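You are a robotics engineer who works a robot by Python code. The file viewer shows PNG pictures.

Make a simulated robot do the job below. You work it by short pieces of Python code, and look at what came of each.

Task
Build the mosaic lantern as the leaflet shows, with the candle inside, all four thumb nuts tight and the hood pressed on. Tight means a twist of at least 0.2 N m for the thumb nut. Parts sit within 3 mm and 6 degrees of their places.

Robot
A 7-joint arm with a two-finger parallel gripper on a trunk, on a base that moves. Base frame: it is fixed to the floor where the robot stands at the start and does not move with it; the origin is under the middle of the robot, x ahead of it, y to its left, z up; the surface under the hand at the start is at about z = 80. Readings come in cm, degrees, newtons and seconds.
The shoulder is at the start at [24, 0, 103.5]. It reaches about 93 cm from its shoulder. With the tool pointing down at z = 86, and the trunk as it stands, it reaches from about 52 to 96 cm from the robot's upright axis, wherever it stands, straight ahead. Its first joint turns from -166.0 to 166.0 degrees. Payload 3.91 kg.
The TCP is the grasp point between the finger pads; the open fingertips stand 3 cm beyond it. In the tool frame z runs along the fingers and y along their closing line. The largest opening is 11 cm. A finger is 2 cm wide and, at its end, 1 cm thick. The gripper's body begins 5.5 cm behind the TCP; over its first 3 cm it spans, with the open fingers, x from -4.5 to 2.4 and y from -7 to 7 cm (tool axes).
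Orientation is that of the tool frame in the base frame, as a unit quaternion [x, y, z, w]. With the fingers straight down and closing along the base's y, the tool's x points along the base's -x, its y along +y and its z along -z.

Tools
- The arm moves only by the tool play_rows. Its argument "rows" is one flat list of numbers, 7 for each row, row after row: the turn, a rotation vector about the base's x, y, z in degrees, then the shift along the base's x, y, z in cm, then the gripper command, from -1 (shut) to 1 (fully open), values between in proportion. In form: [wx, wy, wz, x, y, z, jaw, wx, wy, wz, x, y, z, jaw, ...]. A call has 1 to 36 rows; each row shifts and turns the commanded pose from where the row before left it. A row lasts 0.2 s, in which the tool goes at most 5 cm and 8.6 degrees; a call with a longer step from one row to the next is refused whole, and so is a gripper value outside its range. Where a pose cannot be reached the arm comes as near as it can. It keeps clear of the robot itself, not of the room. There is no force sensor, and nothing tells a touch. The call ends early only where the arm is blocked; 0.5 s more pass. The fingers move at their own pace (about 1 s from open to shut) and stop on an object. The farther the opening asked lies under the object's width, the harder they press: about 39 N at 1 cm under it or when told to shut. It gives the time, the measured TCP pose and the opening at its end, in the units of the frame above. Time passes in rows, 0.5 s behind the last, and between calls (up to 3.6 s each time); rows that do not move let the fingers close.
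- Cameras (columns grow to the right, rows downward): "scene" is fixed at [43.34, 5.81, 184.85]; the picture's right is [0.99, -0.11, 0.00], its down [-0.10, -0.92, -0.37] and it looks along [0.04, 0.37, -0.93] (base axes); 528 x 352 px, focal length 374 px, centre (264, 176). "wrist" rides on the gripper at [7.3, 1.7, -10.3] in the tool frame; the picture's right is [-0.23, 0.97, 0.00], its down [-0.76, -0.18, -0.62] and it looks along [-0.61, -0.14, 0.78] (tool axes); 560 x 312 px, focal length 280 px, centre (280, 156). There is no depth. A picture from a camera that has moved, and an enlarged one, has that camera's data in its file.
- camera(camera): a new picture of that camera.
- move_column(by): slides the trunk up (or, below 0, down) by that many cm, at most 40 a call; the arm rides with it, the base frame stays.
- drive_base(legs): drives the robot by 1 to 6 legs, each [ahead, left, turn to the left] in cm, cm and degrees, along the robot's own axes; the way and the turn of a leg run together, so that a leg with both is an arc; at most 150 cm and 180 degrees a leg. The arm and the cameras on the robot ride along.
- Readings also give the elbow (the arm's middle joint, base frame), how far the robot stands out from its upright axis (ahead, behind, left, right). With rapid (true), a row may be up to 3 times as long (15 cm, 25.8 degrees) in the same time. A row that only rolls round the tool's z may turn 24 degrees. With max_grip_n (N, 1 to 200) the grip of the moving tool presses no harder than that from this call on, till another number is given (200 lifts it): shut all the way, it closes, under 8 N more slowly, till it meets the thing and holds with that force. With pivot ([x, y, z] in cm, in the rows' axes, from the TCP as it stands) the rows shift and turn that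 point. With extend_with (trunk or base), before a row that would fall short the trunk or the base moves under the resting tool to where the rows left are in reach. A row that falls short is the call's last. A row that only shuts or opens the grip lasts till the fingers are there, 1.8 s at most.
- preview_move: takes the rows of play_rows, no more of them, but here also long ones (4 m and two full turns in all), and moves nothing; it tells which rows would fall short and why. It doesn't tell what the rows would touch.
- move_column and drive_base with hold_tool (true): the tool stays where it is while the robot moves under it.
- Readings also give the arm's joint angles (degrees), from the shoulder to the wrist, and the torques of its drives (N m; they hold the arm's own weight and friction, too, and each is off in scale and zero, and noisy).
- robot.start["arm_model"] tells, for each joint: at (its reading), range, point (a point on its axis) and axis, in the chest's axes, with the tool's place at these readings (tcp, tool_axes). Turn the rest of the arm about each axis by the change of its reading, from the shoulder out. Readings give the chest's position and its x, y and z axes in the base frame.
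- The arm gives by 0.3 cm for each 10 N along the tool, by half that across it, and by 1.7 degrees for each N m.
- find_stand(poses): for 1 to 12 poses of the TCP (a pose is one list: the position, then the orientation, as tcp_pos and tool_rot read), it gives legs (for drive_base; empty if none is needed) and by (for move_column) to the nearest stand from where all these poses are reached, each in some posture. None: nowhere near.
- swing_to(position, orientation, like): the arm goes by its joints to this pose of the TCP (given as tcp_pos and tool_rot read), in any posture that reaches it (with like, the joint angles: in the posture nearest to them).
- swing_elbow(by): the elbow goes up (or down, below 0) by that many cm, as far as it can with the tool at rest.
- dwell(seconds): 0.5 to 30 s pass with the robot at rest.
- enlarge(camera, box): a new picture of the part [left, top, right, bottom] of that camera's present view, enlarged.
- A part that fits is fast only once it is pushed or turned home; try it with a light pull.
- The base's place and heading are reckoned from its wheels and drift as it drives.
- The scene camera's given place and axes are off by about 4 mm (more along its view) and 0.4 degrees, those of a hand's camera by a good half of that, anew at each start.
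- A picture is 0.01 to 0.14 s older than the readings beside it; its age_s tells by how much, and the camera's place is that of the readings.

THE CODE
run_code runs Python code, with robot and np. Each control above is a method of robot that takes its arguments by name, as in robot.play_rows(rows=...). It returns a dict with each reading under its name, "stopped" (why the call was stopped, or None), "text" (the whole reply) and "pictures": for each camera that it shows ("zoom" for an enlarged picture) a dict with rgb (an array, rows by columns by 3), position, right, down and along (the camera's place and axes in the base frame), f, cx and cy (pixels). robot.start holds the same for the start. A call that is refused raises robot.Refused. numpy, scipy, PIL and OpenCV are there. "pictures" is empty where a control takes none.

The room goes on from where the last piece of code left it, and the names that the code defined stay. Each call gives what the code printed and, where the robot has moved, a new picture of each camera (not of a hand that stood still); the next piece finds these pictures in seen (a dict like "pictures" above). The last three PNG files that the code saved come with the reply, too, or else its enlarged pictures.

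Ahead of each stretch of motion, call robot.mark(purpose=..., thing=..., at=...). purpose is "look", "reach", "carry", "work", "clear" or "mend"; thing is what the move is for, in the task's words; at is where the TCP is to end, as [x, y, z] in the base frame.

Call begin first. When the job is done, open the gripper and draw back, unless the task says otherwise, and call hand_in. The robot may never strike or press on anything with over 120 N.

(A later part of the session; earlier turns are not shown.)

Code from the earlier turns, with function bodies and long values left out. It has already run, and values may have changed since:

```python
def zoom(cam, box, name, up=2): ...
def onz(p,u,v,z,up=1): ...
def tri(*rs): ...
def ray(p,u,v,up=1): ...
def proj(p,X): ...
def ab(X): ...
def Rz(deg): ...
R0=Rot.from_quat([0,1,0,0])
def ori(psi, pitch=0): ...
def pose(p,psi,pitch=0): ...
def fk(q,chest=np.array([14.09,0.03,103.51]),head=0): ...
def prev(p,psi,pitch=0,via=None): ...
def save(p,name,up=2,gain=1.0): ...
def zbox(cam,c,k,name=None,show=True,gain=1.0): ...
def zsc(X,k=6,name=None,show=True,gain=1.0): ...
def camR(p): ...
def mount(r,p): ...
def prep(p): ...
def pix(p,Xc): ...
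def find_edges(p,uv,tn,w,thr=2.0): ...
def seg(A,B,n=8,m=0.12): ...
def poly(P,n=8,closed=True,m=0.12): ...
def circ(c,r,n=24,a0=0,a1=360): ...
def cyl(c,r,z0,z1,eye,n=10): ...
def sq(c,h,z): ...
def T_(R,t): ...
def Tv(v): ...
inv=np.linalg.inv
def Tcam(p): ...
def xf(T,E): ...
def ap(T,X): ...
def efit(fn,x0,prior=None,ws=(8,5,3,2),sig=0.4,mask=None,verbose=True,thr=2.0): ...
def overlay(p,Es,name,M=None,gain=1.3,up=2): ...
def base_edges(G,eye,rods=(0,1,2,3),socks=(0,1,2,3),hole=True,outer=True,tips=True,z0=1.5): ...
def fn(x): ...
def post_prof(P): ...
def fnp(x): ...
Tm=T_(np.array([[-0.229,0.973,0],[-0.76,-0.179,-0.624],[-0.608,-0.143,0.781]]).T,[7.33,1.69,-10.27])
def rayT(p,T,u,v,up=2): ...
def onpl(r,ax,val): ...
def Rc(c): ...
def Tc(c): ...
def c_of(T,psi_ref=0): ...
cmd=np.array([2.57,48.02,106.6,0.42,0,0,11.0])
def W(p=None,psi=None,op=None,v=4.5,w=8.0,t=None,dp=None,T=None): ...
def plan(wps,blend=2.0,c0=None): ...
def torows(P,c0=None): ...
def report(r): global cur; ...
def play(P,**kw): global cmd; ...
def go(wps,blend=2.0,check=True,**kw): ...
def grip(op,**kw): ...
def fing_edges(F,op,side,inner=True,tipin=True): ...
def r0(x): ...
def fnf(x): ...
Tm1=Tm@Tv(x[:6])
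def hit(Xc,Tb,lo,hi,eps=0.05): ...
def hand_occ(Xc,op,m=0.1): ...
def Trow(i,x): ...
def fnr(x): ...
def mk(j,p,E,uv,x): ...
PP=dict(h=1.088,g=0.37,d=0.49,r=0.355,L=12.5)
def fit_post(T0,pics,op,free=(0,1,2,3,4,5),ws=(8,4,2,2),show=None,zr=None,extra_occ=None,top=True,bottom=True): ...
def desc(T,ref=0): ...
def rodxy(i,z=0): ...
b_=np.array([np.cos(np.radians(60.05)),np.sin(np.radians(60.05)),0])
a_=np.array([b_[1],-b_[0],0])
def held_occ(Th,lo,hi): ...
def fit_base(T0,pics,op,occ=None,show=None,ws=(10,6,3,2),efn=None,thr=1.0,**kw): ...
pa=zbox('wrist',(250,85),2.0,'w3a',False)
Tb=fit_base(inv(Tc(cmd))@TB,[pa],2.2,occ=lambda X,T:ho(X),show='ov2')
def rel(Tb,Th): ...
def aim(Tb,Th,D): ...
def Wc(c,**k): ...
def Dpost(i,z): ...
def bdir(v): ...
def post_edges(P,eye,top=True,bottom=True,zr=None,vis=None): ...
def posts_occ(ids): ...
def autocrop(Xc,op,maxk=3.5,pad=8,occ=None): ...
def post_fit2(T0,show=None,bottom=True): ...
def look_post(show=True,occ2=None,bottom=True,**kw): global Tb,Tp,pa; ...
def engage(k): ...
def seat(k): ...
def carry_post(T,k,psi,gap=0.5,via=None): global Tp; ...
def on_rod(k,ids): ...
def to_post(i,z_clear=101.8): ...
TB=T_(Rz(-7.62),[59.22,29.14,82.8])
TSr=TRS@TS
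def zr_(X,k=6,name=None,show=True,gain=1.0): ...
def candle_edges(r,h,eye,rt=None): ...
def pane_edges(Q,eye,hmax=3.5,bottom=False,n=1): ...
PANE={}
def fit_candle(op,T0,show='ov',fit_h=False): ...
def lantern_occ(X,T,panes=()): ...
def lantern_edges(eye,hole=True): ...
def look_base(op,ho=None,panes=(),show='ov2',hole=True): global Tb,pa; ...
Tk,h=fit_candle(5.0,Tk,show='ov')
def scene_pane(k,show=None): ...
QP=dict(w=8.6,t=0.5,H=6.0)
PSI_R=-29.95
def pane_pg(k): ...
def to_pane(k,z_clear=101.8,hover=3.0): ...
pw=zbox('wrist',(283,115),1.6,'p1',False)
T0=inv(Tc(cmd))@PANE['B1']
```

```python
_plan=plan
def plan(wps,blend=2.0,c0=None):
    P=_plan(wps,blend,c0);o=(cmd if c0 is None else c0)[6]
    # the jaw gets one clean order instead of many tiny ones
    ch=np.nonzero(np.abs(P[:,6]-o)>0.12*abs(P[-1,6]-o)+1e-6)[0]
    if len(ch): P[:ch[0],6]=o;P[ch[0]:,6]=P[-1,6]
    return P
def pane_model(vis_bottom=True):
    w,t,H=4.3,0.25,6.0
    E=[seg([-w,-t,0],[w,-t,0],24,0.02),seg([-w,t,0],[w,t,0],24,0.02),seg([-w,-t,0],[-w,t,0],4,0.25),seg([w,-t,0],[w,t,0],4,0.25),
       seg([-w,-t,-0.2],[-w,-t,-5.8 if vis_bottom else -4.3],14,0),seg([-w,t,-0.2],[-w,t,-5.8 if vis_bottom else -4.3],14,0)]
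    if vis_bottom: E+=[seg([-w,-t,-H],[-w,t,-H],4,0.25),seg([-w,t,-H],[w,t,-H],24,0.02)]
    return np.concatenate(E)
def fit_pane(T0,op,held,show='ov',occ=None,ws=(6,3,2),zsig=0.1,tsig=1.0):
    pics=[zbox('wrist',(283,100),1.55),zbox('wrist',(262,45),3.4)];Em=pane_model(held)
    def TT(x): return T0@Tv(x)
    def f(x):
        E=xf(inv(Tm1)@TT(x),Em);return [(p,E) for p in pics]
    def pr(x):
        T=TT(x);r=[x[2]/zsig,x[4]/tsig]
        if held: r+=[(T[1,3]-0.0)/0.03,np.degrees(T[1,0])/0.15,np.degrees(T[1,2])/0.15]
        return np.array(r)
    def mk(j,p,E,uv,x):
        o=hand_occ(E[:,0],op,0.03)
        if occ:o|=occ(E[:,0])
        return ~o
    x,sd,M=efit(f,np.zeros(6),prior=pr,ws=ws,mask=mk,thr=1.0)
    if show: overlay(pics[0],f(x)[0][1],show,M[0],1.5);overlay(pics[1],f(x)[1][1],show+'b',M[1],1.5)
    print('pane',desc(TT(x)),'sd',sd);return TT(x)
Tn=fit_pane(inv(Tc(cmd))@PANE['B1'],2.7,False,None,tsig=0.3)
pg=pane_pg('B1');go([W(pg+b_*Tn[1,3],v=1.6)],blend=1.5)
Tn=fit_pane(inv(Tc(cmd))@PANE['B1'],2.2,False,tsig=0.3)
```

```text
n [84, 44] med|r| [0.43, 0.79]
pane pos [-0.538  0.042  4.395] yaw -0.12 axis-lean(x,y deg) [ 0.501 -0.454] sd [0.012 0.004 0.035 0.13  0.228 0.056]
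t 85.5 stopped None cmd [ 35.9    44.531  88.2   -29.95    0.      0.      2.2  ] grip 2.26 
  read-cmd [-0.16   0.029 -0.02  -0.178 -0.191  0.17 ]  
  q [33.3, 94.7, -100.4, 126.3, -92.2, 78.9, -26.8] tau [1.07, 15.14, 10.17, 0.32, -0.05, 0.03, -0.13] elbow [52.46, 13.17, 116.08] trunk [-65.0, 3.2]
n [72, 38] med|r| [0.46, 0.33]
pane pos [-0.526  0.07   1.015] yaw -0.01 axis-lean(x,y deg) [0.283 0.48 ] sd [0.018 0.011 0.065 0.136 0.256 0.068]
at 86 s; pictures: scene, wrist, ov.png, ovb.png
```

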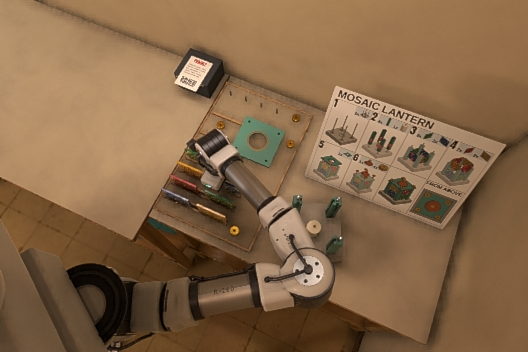

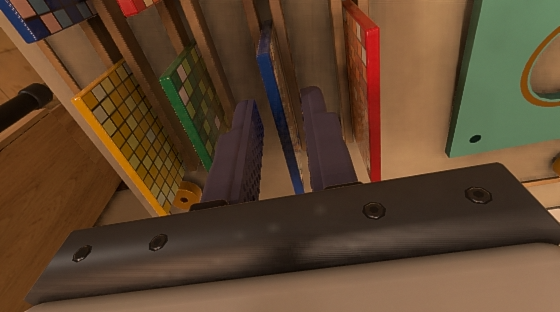

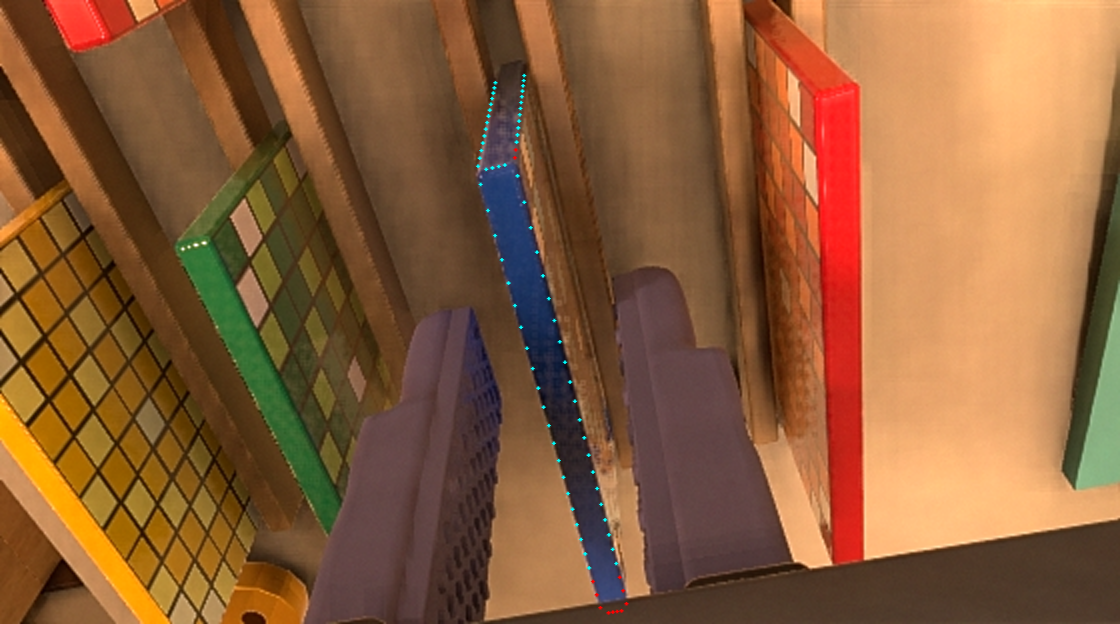

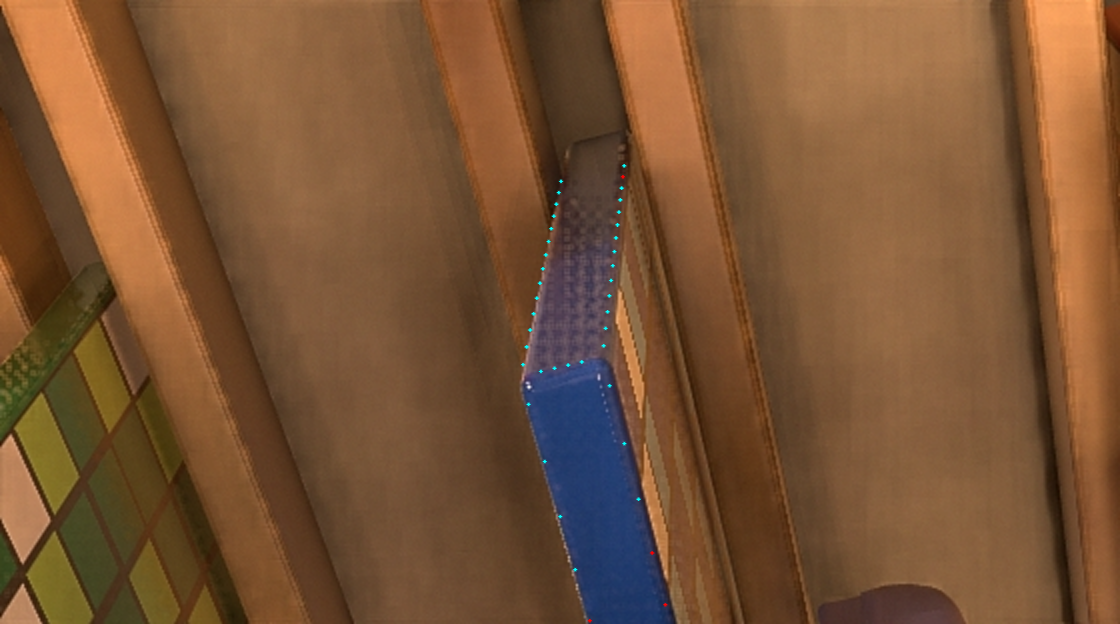

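```python
TB=T_(Rz(-7.62),[59.24,29.12,82.79])
SIDE={'far':(0,0,5),'near':(0,0,-5),'left':(-90,-5,0),'right':(-90,5,0)}
def Dpane(s,zb): y,X,Y=SIDE[s];return T_(Rz(y),[X,Y,zb+6])
TN0=T_(R0.inv(),[-0.6,0,1.4])
def carry_pane(k,s,x_in,zb=14.9):
    global Tn
    grip(0,max_grip_n=20)
    Tn=TN0.copy();Tn[0,3]=x_in
    c=c_of(TB@Dpane(s,zb)@inv(Tn),-7.6+SIDE[s][0]);print('hover',c)
    robot.mark(purpose='carry',thing='pane',at=c[:3].tolist())
    p=cmd[:3].copy();d=c[:2]-p[:2];L=np.linalg.norm(d);d/=L;s_=0
    while np.linalg.norm(p[:2]+d*s_-TB[:2,3])>14.5: s_+=0.5
    f=max(s_/L,0.5)
    go([W(dp=[0,0,2.5],v=2.0),W(dp=[0,0,5.5],v=4),W([*(p[:2]+d*s_),c[2]+1.0],cmd[3]+(c[3]-cmd[3])*f),W(c[:3]+[0,0,1.2],c[3],t=c[4:6],v=4),W(c[:3],v=1.0)])
PLACED=[]
def look_pane(show=True):
    global Tn
    Tn=fit_pane(Tn,0.5,True,'ov' if show else None,zsig=0.02)
    look_base(0.5,held_occ(Tn,[-4.4,-.35,-6.1],[4.4,.35,0.1]),PLACED,'ov2' if show else None,hole=False)
    print('pane foot in base',rel(Tb,Tn@T_(np.eye(3),[0,0,-6])))
carry_pane('B1','far',-0.6)
look_pane()
```

```text
t 87.2 stopped None cmd [ 35.9    44.531  88.2   -29.95    0.      0.      0.   ] grip 0.56 
  read-cmd [-0.16   0.029 -0.01  -0.178 -0.191  0.17 ]  
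  q [33.3, 94.7, -100.4, 126.3, -92.2, 78.9, -26.8] tau [0.82, 14.5, 9.72, 0.05, -0.04, 0.01, -0.14] elbow [52.46, 13.17, 116.08] trunk [-65.0, 3.2]
hover [ 59.308  34.155 105.09   -7.62    0.      0.   ]
t 90.1 stopped None cmd [ 59.308  34.155 105.09   -7.62    0.      0.      0.   ] grip 0.56 
  read-cmd [ 0.052 -0.085  0.1   -0.061 -0.229  0.015]  
  q [55.3, 99.3, -79.5, 103.3, -78.4, 98.2, -92.3] tau [1.46, 17.04, 10.87, -0.93, -0.09, -0.12, -0.02] elbow [49.65, -0.16, 119.89] trunk [-65.0, 3.2]
n [61, 55] med|r| [0.39, 0.29]
pane pos [-0.653 -0.009  1.382] yaw 0.10 axis-lean(x,y deg) [-0.479  0.726] sd [0.006 0.005 0.019 0.035 0.037 0.06 ]
n [94] med|r| [0.1]
sd [0.01  0.005 0.012 0.027 0.042 0.033]
base from cmd [59.252 29.228 82.745 -7.605  0.041 -0.171] from cam [59.046 29.083 82.841 -7.589  0.13   0.029]
pane foot in base [ 0.09   5.002 14.949  0.084 -0.542 -0.561]
at 90 s; pictures: scene, wrist, ov.png, ovb.png, ov2.png
```

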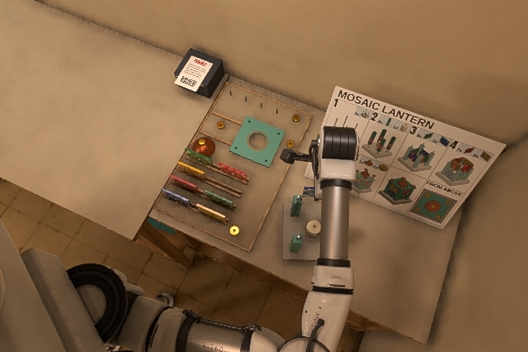

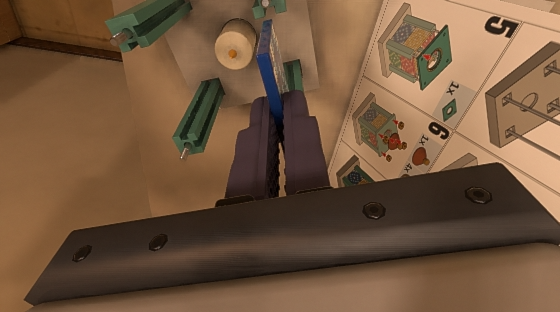

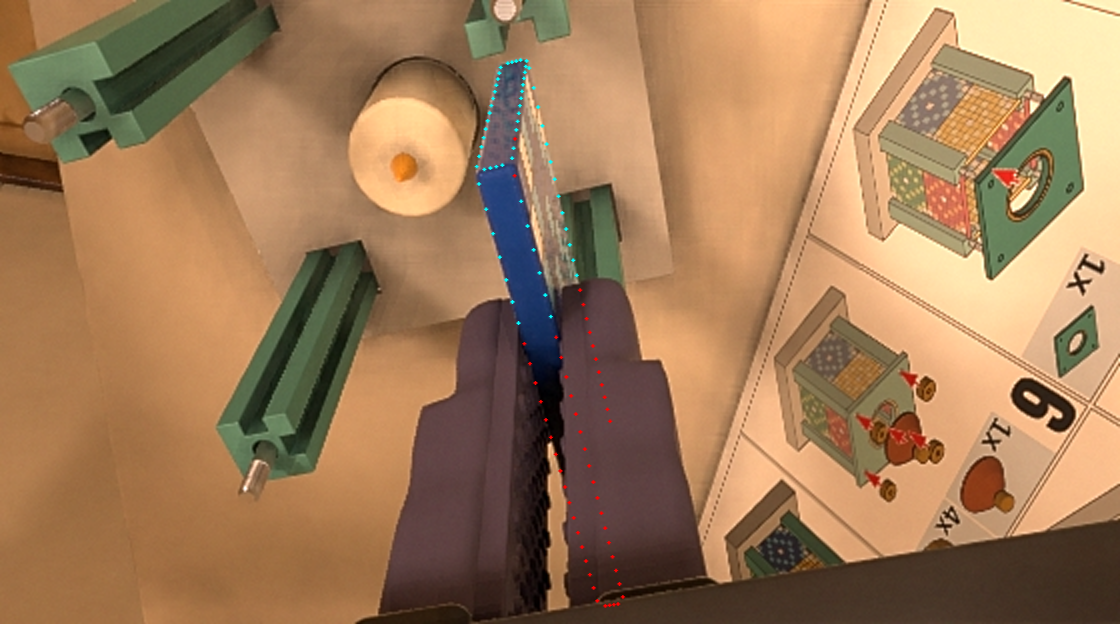

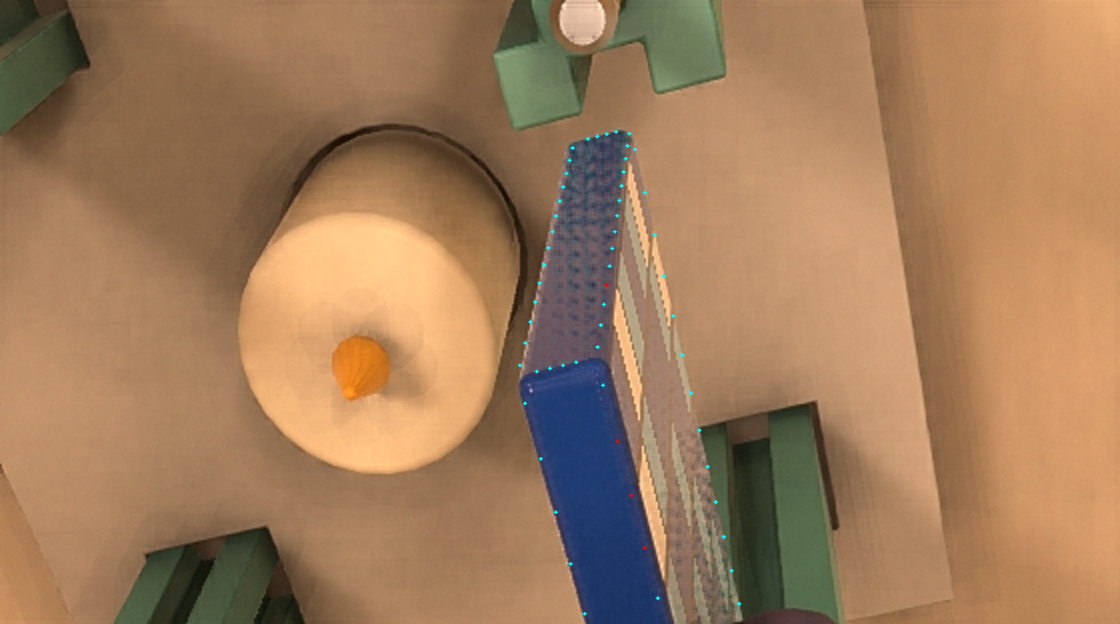

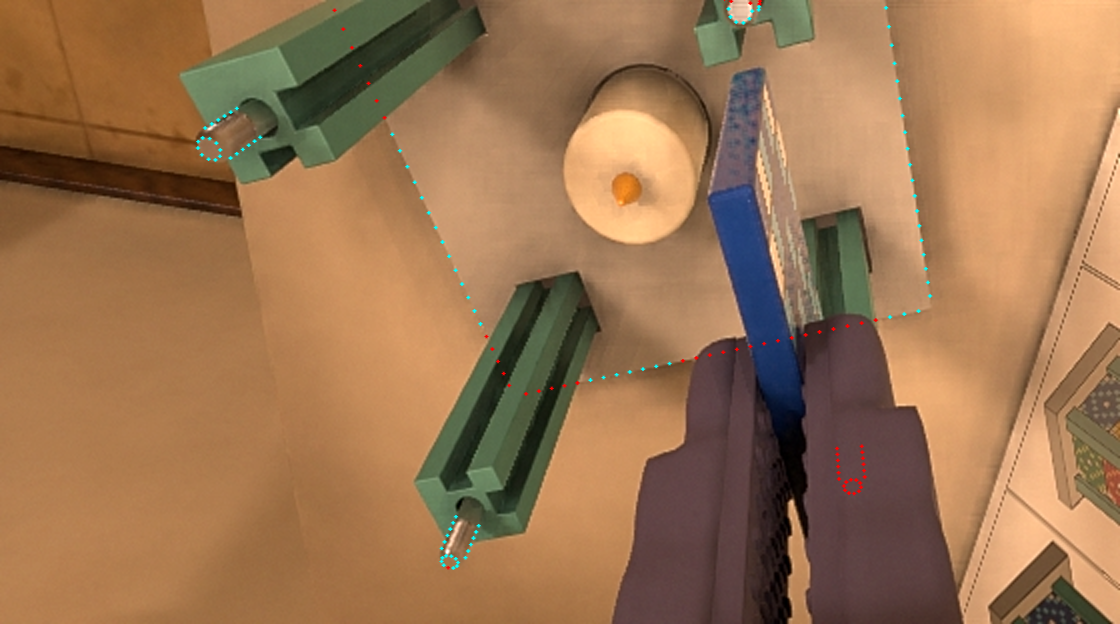

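```python
def pane_model(vis_bottom=True):
    w,t,H=4.3,0.26,6.0
    E=[seg([-w,-t,0],[w,-t,0],24,0.02),seg([-w,t,0],[w,t,0],24,0.02),seg([-w,-t,-0.05],[-w,t,-0.05],4,0.25),seg([w,-t,0],[w,t,0],4,0.25),
       seg([-w+0.03,-t,-0.2],[-w+0.03,-t,-5.8 if vis_bottom else -4.3],14,0),seg([-w,t-0.02,-0.2],[-w,t-0.02,-5.8 if vis_bottom else -4.3],14,0)]
    if vis_bottom: E+=[seg([-w+0.01,-t,-H],[-w+0.01,t,-H],4,0.25),seg([-w,t,-H+0.04],[w,t,-H+0.04],24,0.02)]
    return np.concatenate(E)
def foot(): return rel(Tb,Tn@T_(np.eye(3),[0,0,-6]))
def over_groove(s,zb=12.42):
    r=foot();D=Dpane(s,0)
    go([W(dp=bdir([D[0,3]-r[0],D[1,3]-r[1],-0.8]),v=1.0),W(dp=[0,0,zb-r[2]+0.8],v=1.0)],blend=1.2)
look_pane(False)
over_groove('far');look_pane(True)
```

```text
n [62, 58] med|r| [0.44, 0.29]
pane pos [-0.66  -0.002  1.378] yaw 0.23 axis-lean(x,y deg) [-0.265  0.625] sd [0.006 0.005 0.019 0.033 0.037 0.057]
n [95] med|r| [0.11]
sd [0.01  0.005 0.011 0.027 0.042 0.032]
base from cmd [59.246 29.229 82.744 -7.607  0.068 -0.177] from cam [59.041 29.085 82.84  -7.591  0.157  0.023]
pane foot in base [ 0.074  4.998 14.954  0.22  -0.356 -0.459]
t 91.3 stopped None cmd [ 59.235  34.167 102.556  -7.62    0.      0.      0.   ] grip 0.56 
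  read-cmd [ 0.035  0.003 -0.036 -0.176 -0.229  0.016]  
  q [55.4, 97.5, -81.7, 104.6, -80.6, 96.3, -91.6] tau [0.83, 17.76, 11.06, -0.36, -0.11, -0.05, -0.05] elbow [49.87, -0.37, 118.91] trunk [-65.0, 3.2]
n [60, 56] med|r| [0.36, 0.38]
pane pos [-0.662 -0.005  1.378] yaw 0.17 axis-lean(x,y deg) [-0.281  0.622] sd [0.006 0.005 0.019 0.035 0.038 0.061]
n [109] med|r| [0.14]
sd [0.011 0.005 0.011 0.026 0.042 0.027]
base from cmd [59.297 29.131 82.777 -7.553 -0.011 -0.184] from cam [59.097 29.19  82.78  -7.524  0.123 -0.067]
pane foot in base [-0.035  5.083 12.386  0.104 -0.294 -0.438]
at 91 s; pictures: scene, wrist, ov.png, ovb.png, ov2.png
```

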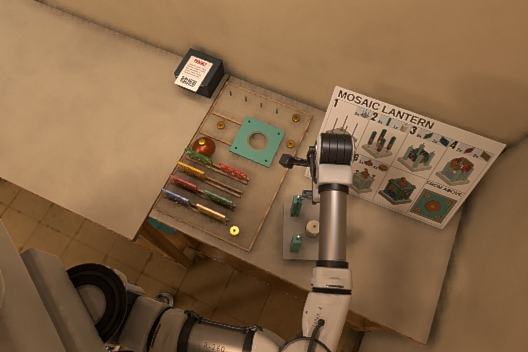

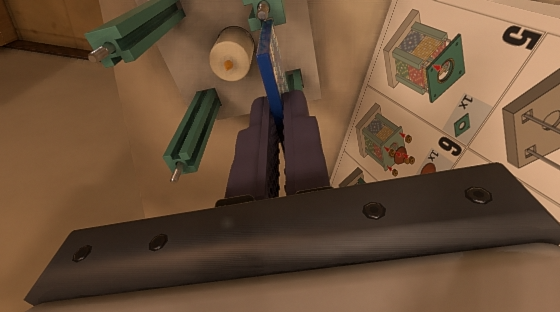

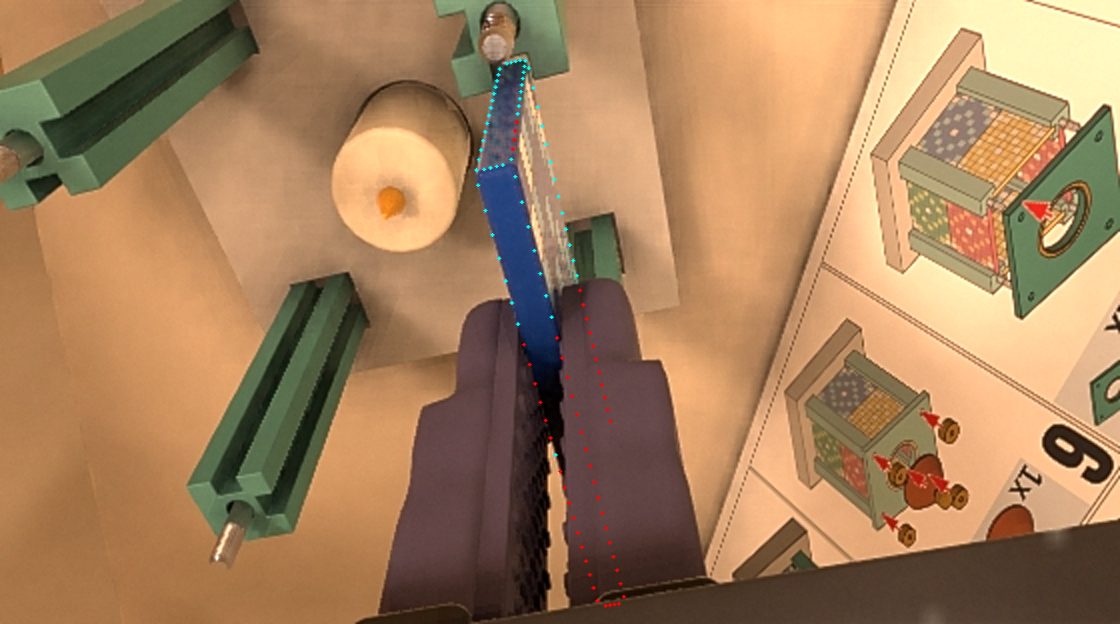

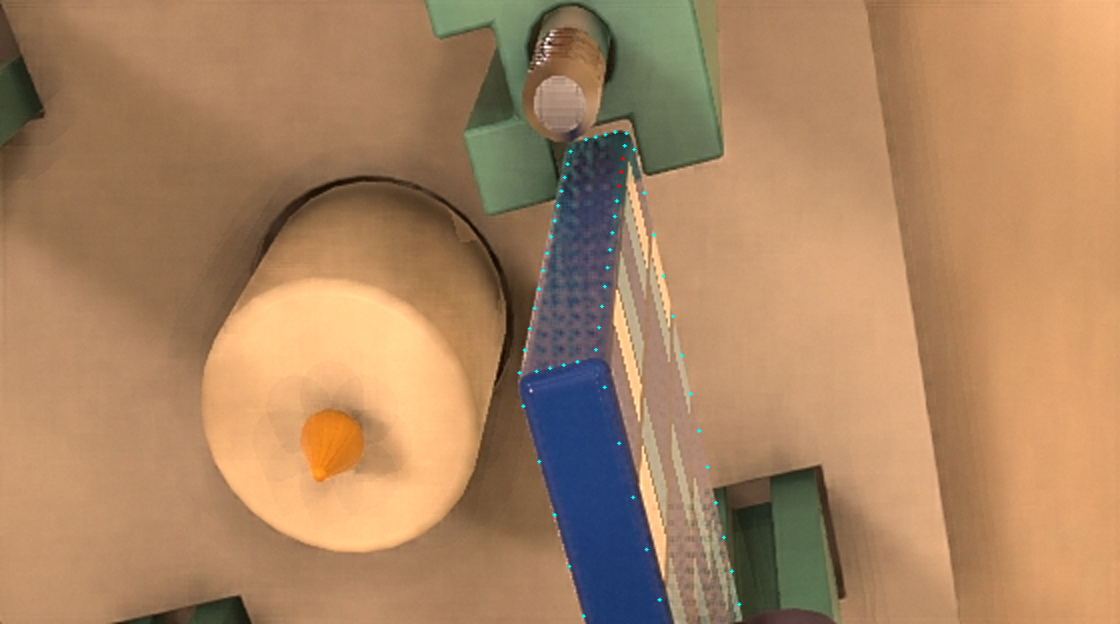

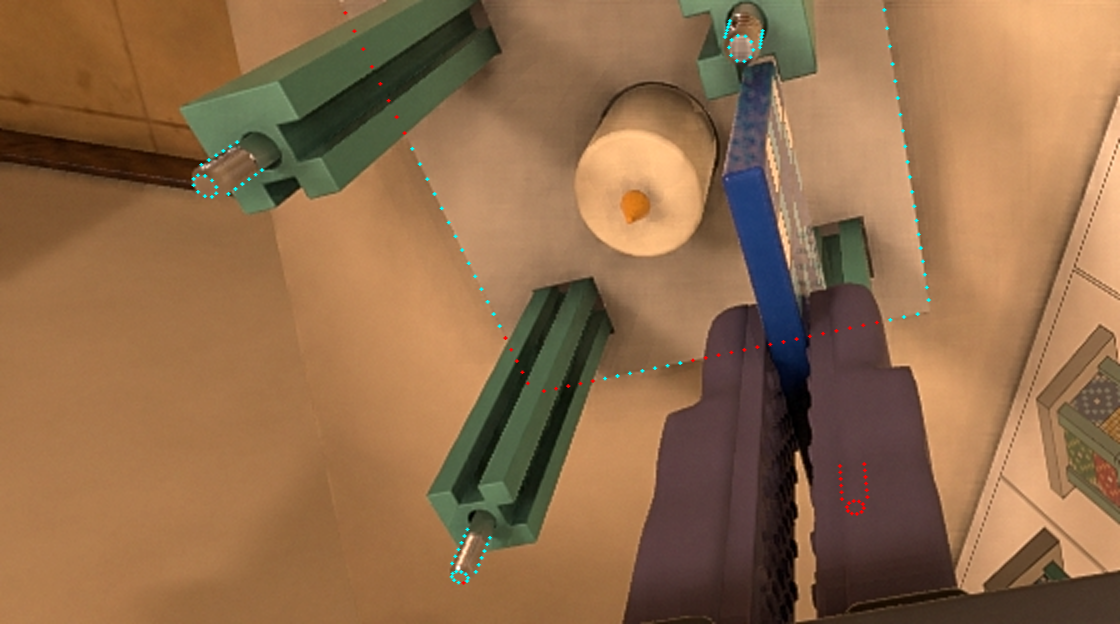

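```python
def slide_pane(s,zend):
    r=foot();D=Dpane(s,0)
    mid=rel(Tb,Tn@T_(np.eye(3),[0,0,-4.5]));z_in=Tn[2,3]
    go([W(dp=bdir([D[0,3]-mid[0],D[1,3]-mid[1],-0.1]),v=0.3),W(dp=[0,0,10.6-r[2]+0.1],v=0.8)],blend=1)
    T_before=Tn.copy();look_pane(False);r=foot()
    front=lambda T:ap(T,[-4.3,0,-6])
    moved=np.linalg.norm(front(Tn)-front(T_before));print('moved in grip',moved)
    if abs(r[2]-10.6)>0.22 or moved>0.12: print('NOT in');return False
    mid=rel(Tb,Tn@T_(np.eye(3),[0,0,-3]))
    dxy=0.7*(D[:2,3]-mid[:2])
    go([W(dp=bdir([*dxy,zend+1.0-r[2]]),v=2.2),W(dp=[0,0,-1.08],v=0.6)],blend=1.5)
    look_pane(False);zbox('wrist',(283,100),1.3,'chk',True,1.4);return True
slide_pane('far',0)
```

```text
t 92.5 stopped None cmd [ 59.268  34.09  100.771  -7.62    0.      0.      0.   ] grip 0.56 
  read-cmd [-0.028  0.07   0.059 -0.176 -0.229  0.016]  
  q [55.7, 96.3, -83.3, 105.3, -82.2, 94.9, -91.6] tau [0.74, 16.74, 11.27, -0.71, -0.13, -0.16, -0.05] elbow [50.3, -0.4, 117.98] trunk [-65.0, 3.2]
n [65, 59] med|r| [0.91, 0.46]
pane pos [-0.671  0.039  1.372] yaw -0.00 axis-lean(x,y deg) [-0.682  0.097] sd [0.006 0.005 0.019 0.034 0.045 0.071]
n [110] med|r| [0.14]
sd [0.011 0.005 0.01  0.026 0.043 0.027]
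base from cmd [59.3   29.094 82.776 -7.582  0.014 -0.145] from cam [59.241 29.01  82.776 -7.606  0.073  0.065]
pane foot in base [ 0.045  5.024 10.611 -0.039 -0.715  0.045]
moved in grip 0.056845190581270556
t 94.3 stopped None cmd [59.26  34.073 90.08  -7.62   0.     0.     0.   ] grip 0.56 
  read-cmd [ 0.02  -0.003  0.17  -0.176 -0.229  0.016]  
  q [55.8, 89.2, -93.4, 106.4, -91.8, 87.2, -91.2] tau [1.36, 15.54, 8.72, 0.36, -0.22, -0.38, 0.0] elbow [49.67, -0.75, 112.79] trunk [-65.0, 3.2]
n [28, 7] med|r| [0.62, 0.17]
pane pos [-0.813  0.03   1.368] yaw -0.05 axis-lean(x,y deg) [-2.319  0.244] sd [0.009 0.007 0.02  0.076 0.272 0.122]
n [71] med|r| [0.15]
sd [0.007 0.004 0.007 0.017 0.031 0.038]
base from cmd [59.29  29.059 82.601 -7.58  -0.007 -0.172] from cam [59.035 29.058 82.756 -7.693  0.125 -0.02 ]
pane foot in base [ 0.365  5.021  0.1   -0.079 -2.335 -0.071]
at 94 s; pictures: scene, wrist, chk.png
```

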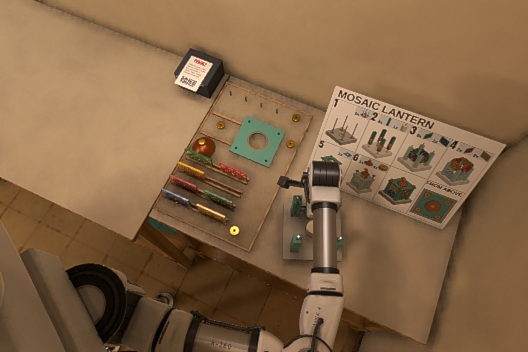

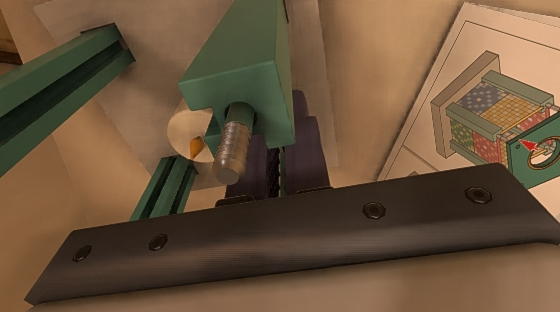

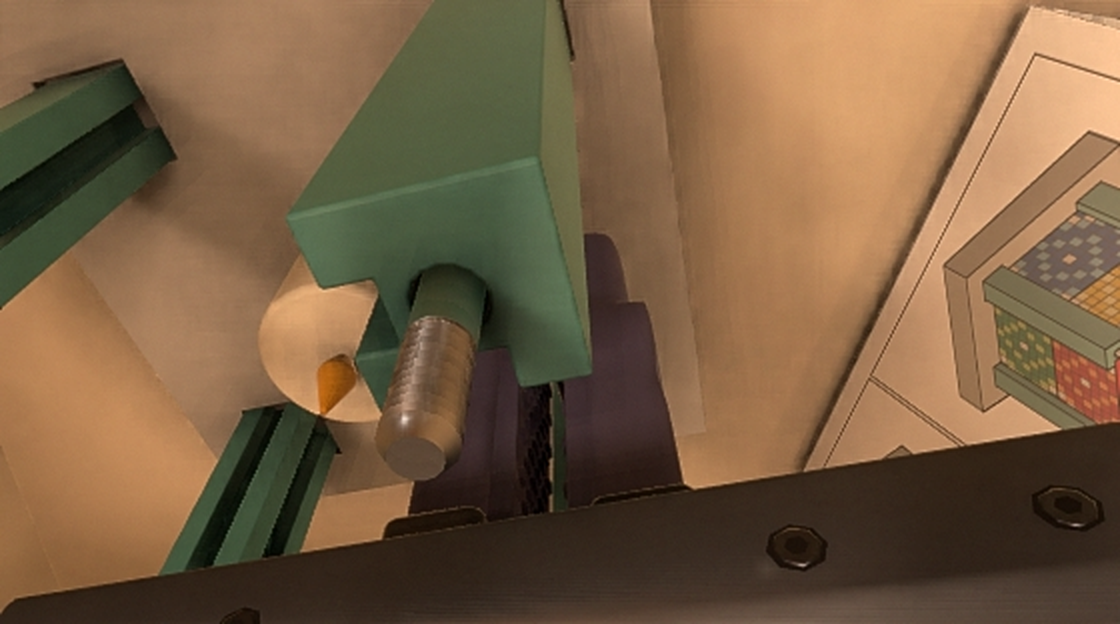

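```python
def release_pane(s,zb):
    PLACED.append(Dpane(s,zb))
    robot.mark(purpose='clear',thing='pane',at=[cmd[0],cmd[1],102]);grip(2.2)
def hover_check(k,show='ov'):
    global Tn
    Tn=fit_pane(inv(Tc(cmd))@PANE[k],2.2,False,show,tsig=0.2,zsig=0.05)
    return Tn
release_pane('far',0)
to_pane('B2');hover_check('B2')
zr_([59,29,88],4.5,'chk',True,1.3);
```

```text
t 95.3 stopped None cmd [59.26  34.073 90.08  -7.62   0.     0.     2.2  ] grip 2.22 
  read-cmd [-0.04  -0.023  0.09  -0.176 -0.229  0.016]  
  q [55.8, 89.0, -93.6, 106.4, -91.9, 87.0, -91.2] tau [1.19, 17.56, 11.08, 0.45, -0.12, -0.03, -0.07] elbow [49.67, -0.75, 112.79] trunk [-65.0, 3.2]
t 98.9 stopped None cmd [ 21.73   42.283  91.2   -29.95    0.      0.      2.2  ] grip 2.22 
  read-cmd [-0.03  -0.053 -0.03  -0.178 -0.221  0.06 ]  
  q [19.7, 97.2, -96.2, 139.7, -89.9, 80.7, 0.1] tau [1.27, 12.41, 8.51, 0.03, -0.15, -0.16, -0.08] elbow [50.51, 21.47, 117.67] trunk [-65.0, 3.2]
n [84, 45] med|r| [0.26, 0.2]
pane pos [-0.557  0.071  4.411] yaw 0.24 axis-lean(x,y deg) [0.193 0.171] sd [0.009 0.004 0.028 0.095 0.16  0.052]
at 99 s; pictures: scene, wrist, ov.png, ovb.png, chk.png
```

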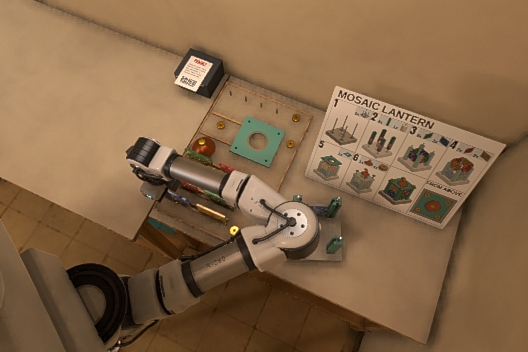

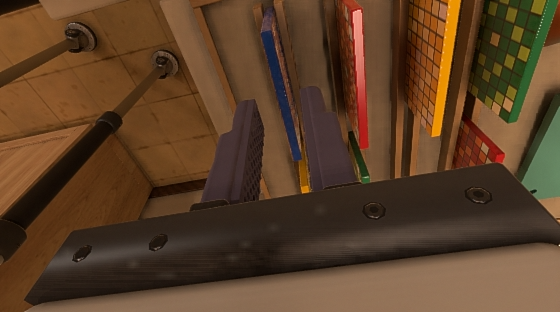

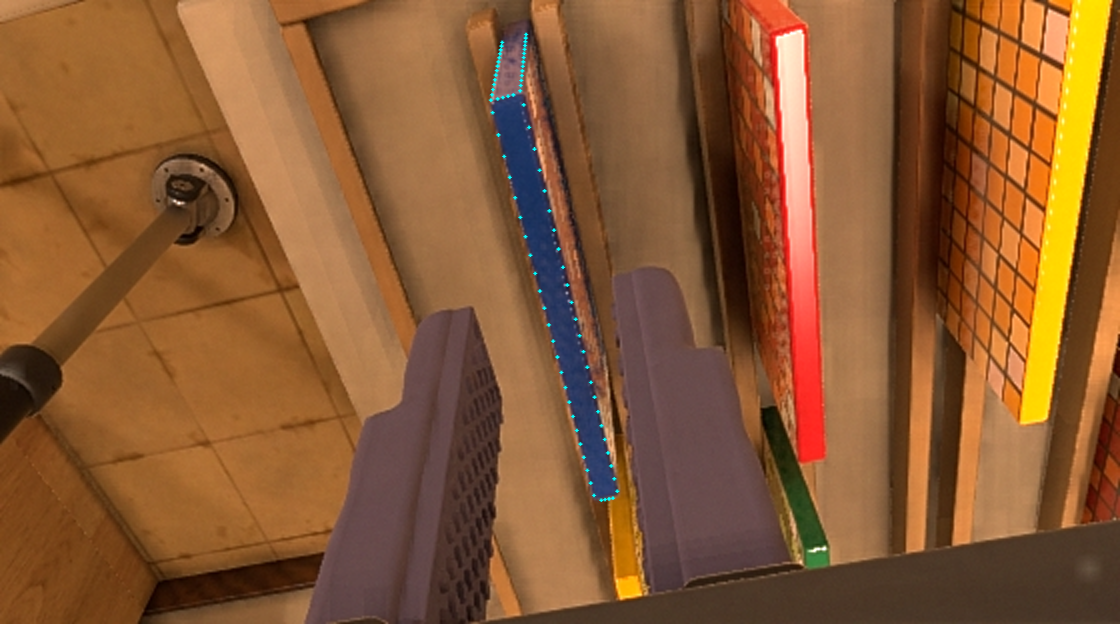

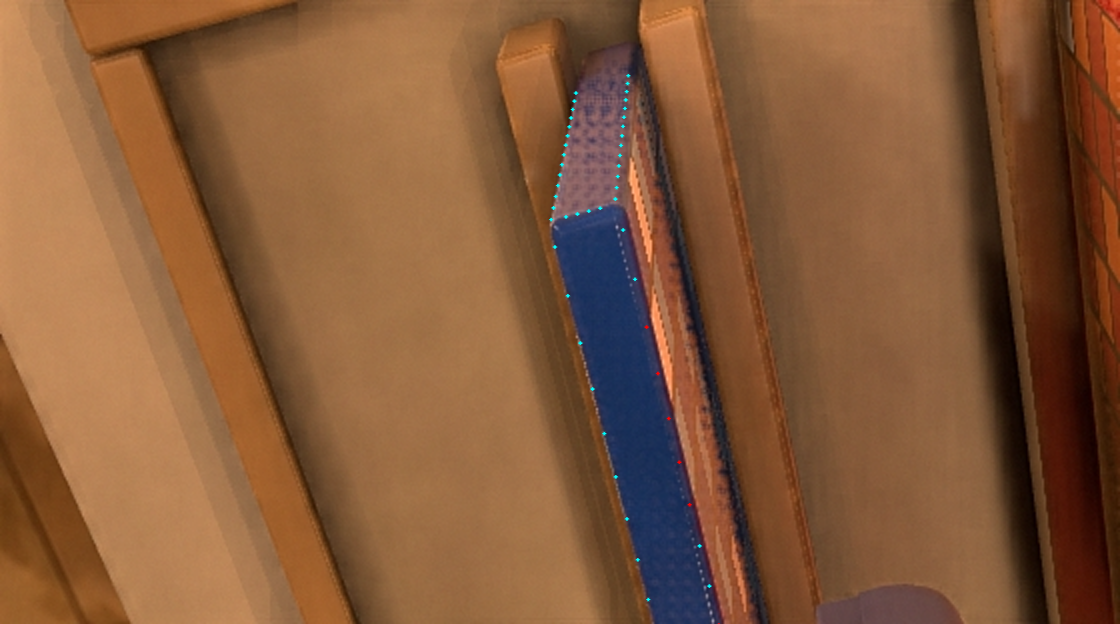

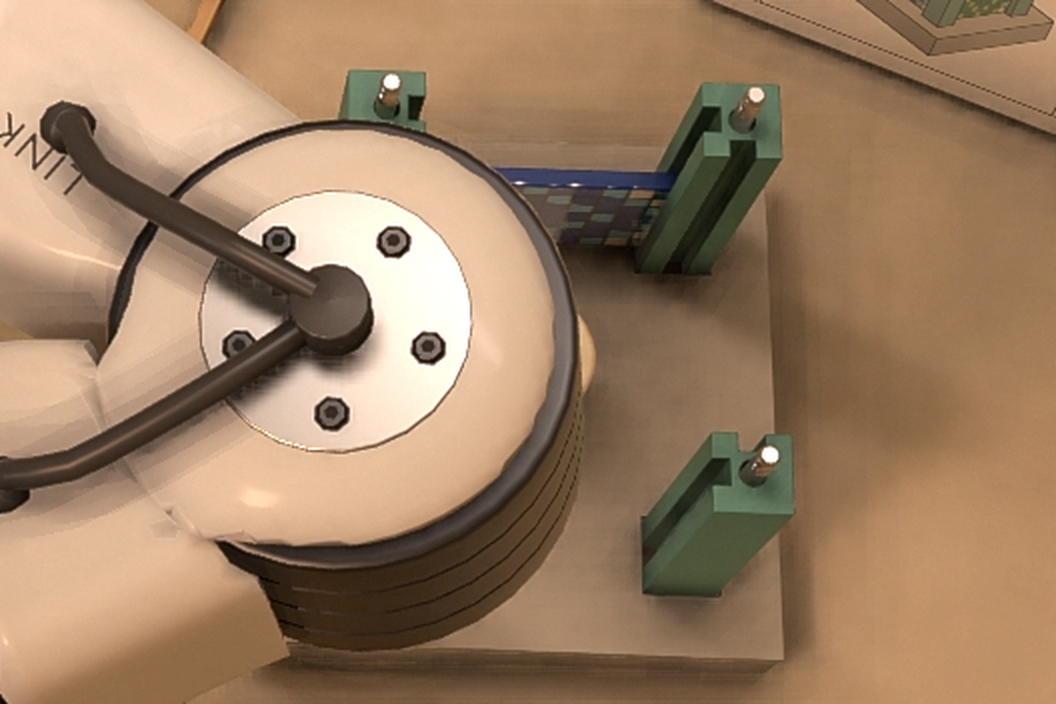

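```python
def take_and_bring(k,s):
    global Tn
    x_in=Tn[0,3];assert abs(x_in+0.6)<0.3 and abs(Tn[1,3])<0.3
    go([W(pane_pg(k)+b_*Tn[1,3]-a_*(x_in+0.6),v=1.6)],blend=1.5)
    carry_pane(k,s,-0.62)
    look_pane(False);r=foot();D=Dpane(s,0)
    assert np.hypot(*(r[:2]-D[:2,3]))<0.35
    over_groove(s);look_pane(True)
def slide_pane(s,zend):
    global Tn
    r=foot();D=Dpane(s,0)
    mid=rel(Tb,Tn@T_(np.eye(3),[0,0,-5]))
    T_before=Tn.copy()
    go([W(dp=bdir([D[0,3]-mid[0],D[1,3]-mid[1],-0.1]),v=0.3),W(dp=[0,0,10.9-r[2]+0.1],v=0.8)],blend=1)
    look_pane(False)
    front=lambda T:ap(T,[-4.3,0,0])
    moved=np.linalg.norm(front(Tn)-front(T_before));print('moved in grip',moved)
    Tn=T_before;r=foot();print('foot',r)
    if abs(r[2]-10.9)>0.2 or moved>0.1: print('NOT in');zbox('wrist',(262,55),3,'chk',True,1.4);return False
    mid=rel(Tb,Tn@T_(np.eye(3),[0,0,-3]))
    dxy=0.7*(D[:2,3]-mid[:2])
    go([W(dp=bdir([*dxy,zend+1.0-r[2]]),v=2.2),W(dp=[0,0,-1.05],v=0.6)],blend=1.5)
    look_base(0.5,held_occ(Tn,[-4.4,-.35,-6.1],[4.4,.35,0.1]),PLACED,None,hole=False);print('foot',foot());return True
take_and_bring('B2','near')
```

```text
t 100.1 stopped None cmd [ 21.728  42.366  88.2   -29.95    0.      0.      2.2  ] grip 2.22 
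  read-cmd [-0.048  0.194 -0.03  -0.178 -0.221  0.06 ]  
  q [18.8, 95.2, -101.3, 139.0, -95.0, 78.8, 0.6] tau [0.97, 12.6, 8.77, 0.87, -0.14, -0.04, 0.01] elbow [50.45, 22.1, 116.21] trunk [-65.0, 3.2]
t 101.3 stopped None cmd [ 21.728  42.366  88.2   -29.95    0.      0.      0.   ] grip 0.54 
  read-cmd [-0.048  0.194 -0.03  -0.178 -0.221  0.06 ]  
  q [18.8, 95.2, -101.3, 139.0, -95.0, 78.8, 0.6] tau [0.93, 13.47, 8.65, 0.93, -0.09, -0.06, -0.08] elbow [50.45, 22.1, 116.21] trunk [-65.0, 3.2]
hover [ 57.962  24.246 105.09   -7.62    0.      0.   ]
t 104.9 stopped None cmd [ 57.962  24.246 105.09   -7.62    0.      0.      0.   ] grip 0.53 
  read-cmd [-0.022 -0.076 -0.1    0.053 -0.221  0.129]  
  q [71.1, 98.1, -77.1, 113.7, -77.3, 98.6, -97.7] tau [1.29, 15.28, 10.94, -1.27, -0.04, 0.09, -0.11] elbow [45.2, -8.93, 119.46] trunk [-65.0, 3.2]
n [62, 54] med|r| [0.48, 0.45]
pane pos [-0.622  0.015  1.395] yaw 0.15 axis-lean(x,y deg) [-0.145  0.104] sd [0.006 0.006 0.02  0.043 0.038 0.065]
n [66] med|r| [0.11]
sd [0.008 0.005 0.012 0.023 0.027 0.028]
base from cmd [59.301 29.194 82.903 -7.861 -0.031 -0.216] from cam [59.18  29.161 82.943 -7.504  0.121 -0.002]
pane foot in base [-0.013 -4.999 14.811  0.395 -0.143  0.113]
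t 106.2 stopped None cmd [ 57.975  24.244 102.699  -7.62    0.      0.      0.   ] grip 0.53 
  read-cmd [-0.145  0.166 -0.069  0.053 -0.221  0.129]  
  q [71.2, 96.5, -79.5, 114.8, -79.6, 96.9, -97.3] tau [1.69, 15.44, 10.65, -0.94, -0.19, -0.14, -0.04] elbow [45.31, -9.39, 118.5] trunk [-65.0, 3.2]
n [69, 56] med|r| [0.91, 0.33]
pane pos [-0.619  0.046  1.389] yaw -0.02 axis-lean(x,y deg) [-0.153 -0.22 ] sd [0.006 0.005 0.019 0.031 0.041 0.062]
n [70] med|r| [0.28]
sd [0.014 0.008 0.018 0.035 0.05  0.035]
base from cmd [59.453 29.065 82.632 -6.519 -0.595  0.265] from cam [59.117 29.284 82.609 -6.291 -0.342  0.439]
pane foot in base [-0.148 -4.99  12.663 -1.123  0.472  0.027]
at 106 s; pictures: scene, wrist, ov.png, ovb.png, ov2.png
```

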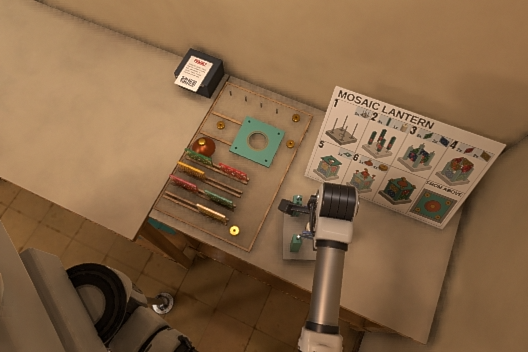

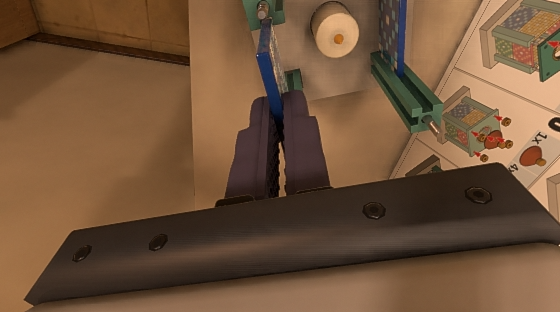

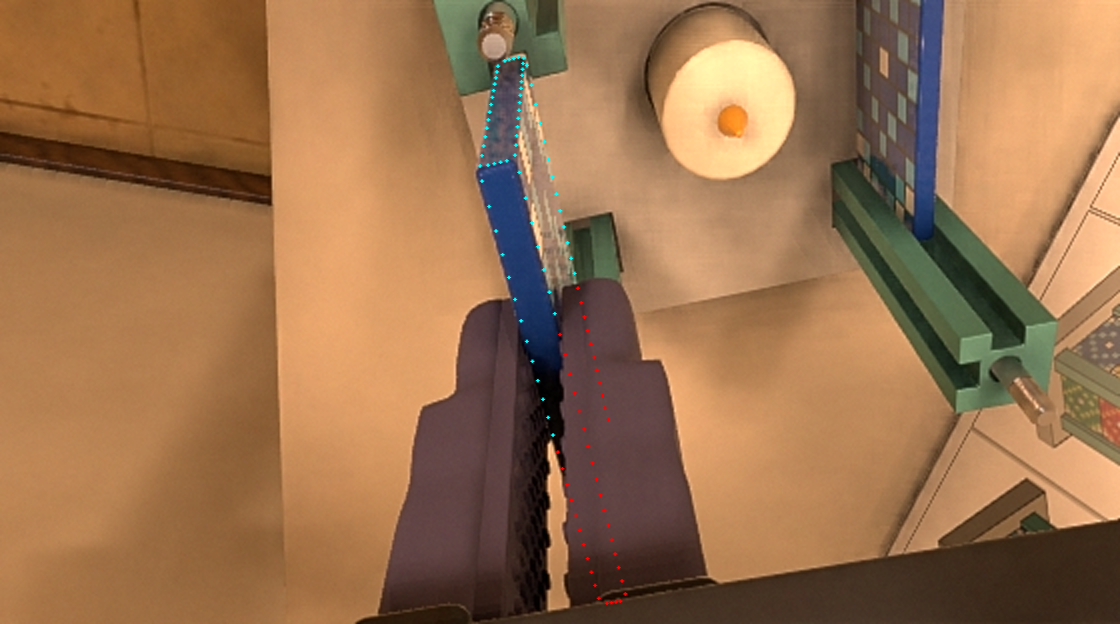

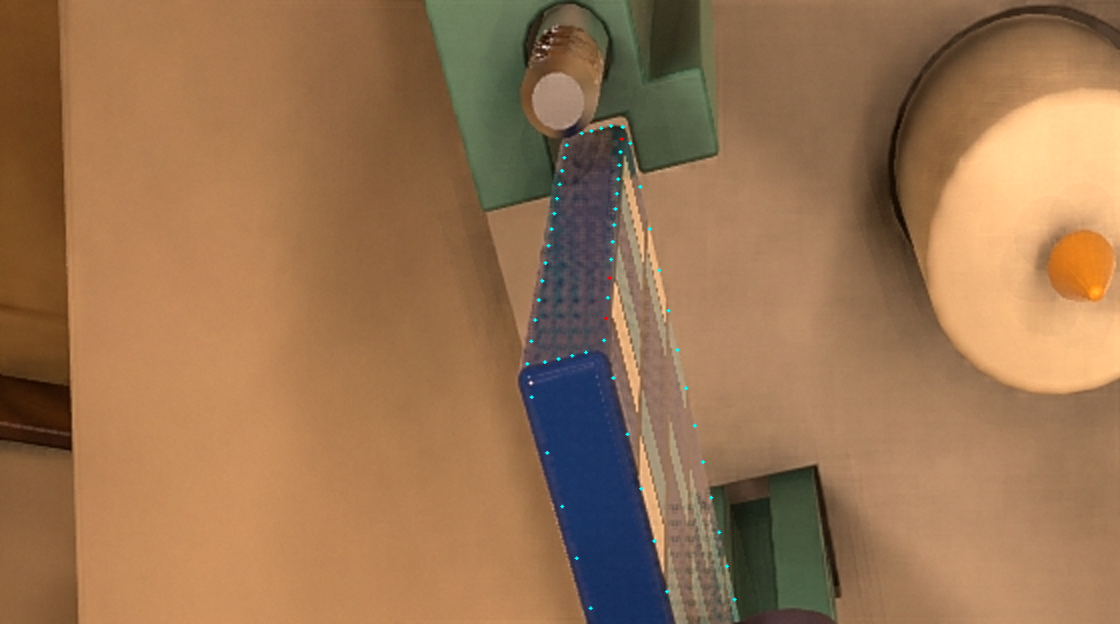

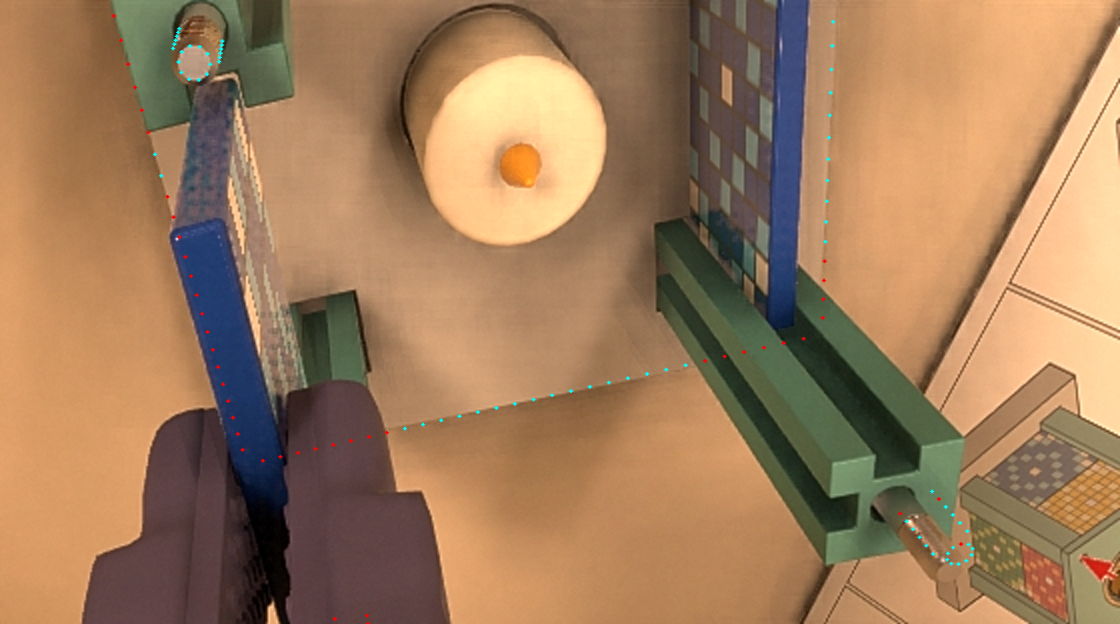

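```python
def lantern2(eye):
    E=[lantern_edges(eye,False)];n0=len(E[0]);pr=post_prof(dict(PP,h=1.085))
    for i in range(4):
        D=Dpost(i,-0.4)
        E.append(xf(D,np.concatenate([seg([*pr[j],12.48],[*pr[(j+1)%12],12.48],8 if j in(0,11) else 3,0.12 if j in(0,11) else 0.25) for j in range(12)])))
    E=np.concatenate(E);isp=np.arange(len(E))>=n0
    return E,isp
def look_base(op,ho=None,panes=(),show='ov2',hole=False):
    global Tb,pa
    ho=ho or (lambda X:np.zeros(len(X),bool))
    T0=inv(Tc(cmd))@TB;Em,isp=lantern2((inv(T0)@Tm1)[:3,3])
    def occ(X,T):
        o=ho(X)|hand_occ(X,op)
        for i in range(4):
            o|=hit(X,T@Dpost(i,-0.4),[-1.25,-1.25,0],[1.25,1.25,12.6],0.0)&~isp
            o|=hit(X,T@Dpost(i,-0.4),[-1.1,-1.1,0],[1.1,1.1,12.3],0.0)&isp
            o|=hit(X,T@Dpost(i,0),[-.36,-.36,12.2],[.36,.36,14.3],0.0)&isp
        for Q in panes: o|=hit(X,T@Q,[-4.4,-.35,-6],[4.4,.35,0.05],0.0)
        return o
    Xc=xf(inv(Tm1)@T0,Em)[:,0];pa=autocrop(Xc,op,occ=occ(Xc,inv(Tm1)@T0))
    cr=c_of(Tcam(pa)@inv(Tm),cmd[3]);cm=0.5*(cr+cmd[:6]);cm[3:]=0.8*cr[3:]+0.2*cmd[3:6]
    T0=inv(Tc(cm))@TB;C=T_(np.eye(3),[0,0,10])
    TT=lambda x:T0@C@Tv(x)@inv(C)
    f=lambda x:[(pa,xf(inv(Tm1)@TT(x),Em))]
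    x,sd,M=efit(f,np.zeros(6),prior=lambda x:x/np.array([.15,.15,.1,.1,.1,.1]),ws=(8,5,3,2),mask=lambda j,p,E,uv,x:~occ(E[:,0],inv(Tm1)@TT(x)),thr=1.0)
    Tb=TT(x)
    if show: overlay(pa,f(x)[0][1],show,M[0],1.4)
    print('x',x,'base from cmd',rel(np.eye(4),Tc(cmd)@Tb))
look_base(0.5,held_occ(Tn,[-4.4,-.35,-6.1],[4.4,.35,0.1]),PLACED);print(foot())
```

```text
n [132] med|r| [0.22]
x [ 0.013  0.016 -0.04   0.128  0.218  0.09 ] base from cmd [59.421 29.068 82.768 -7.711 -0.005 -0.298]
[-0.158 -4.886 12.567  0.068 -0.189  0.515]
at 106 s; pictures: ov2.png
```

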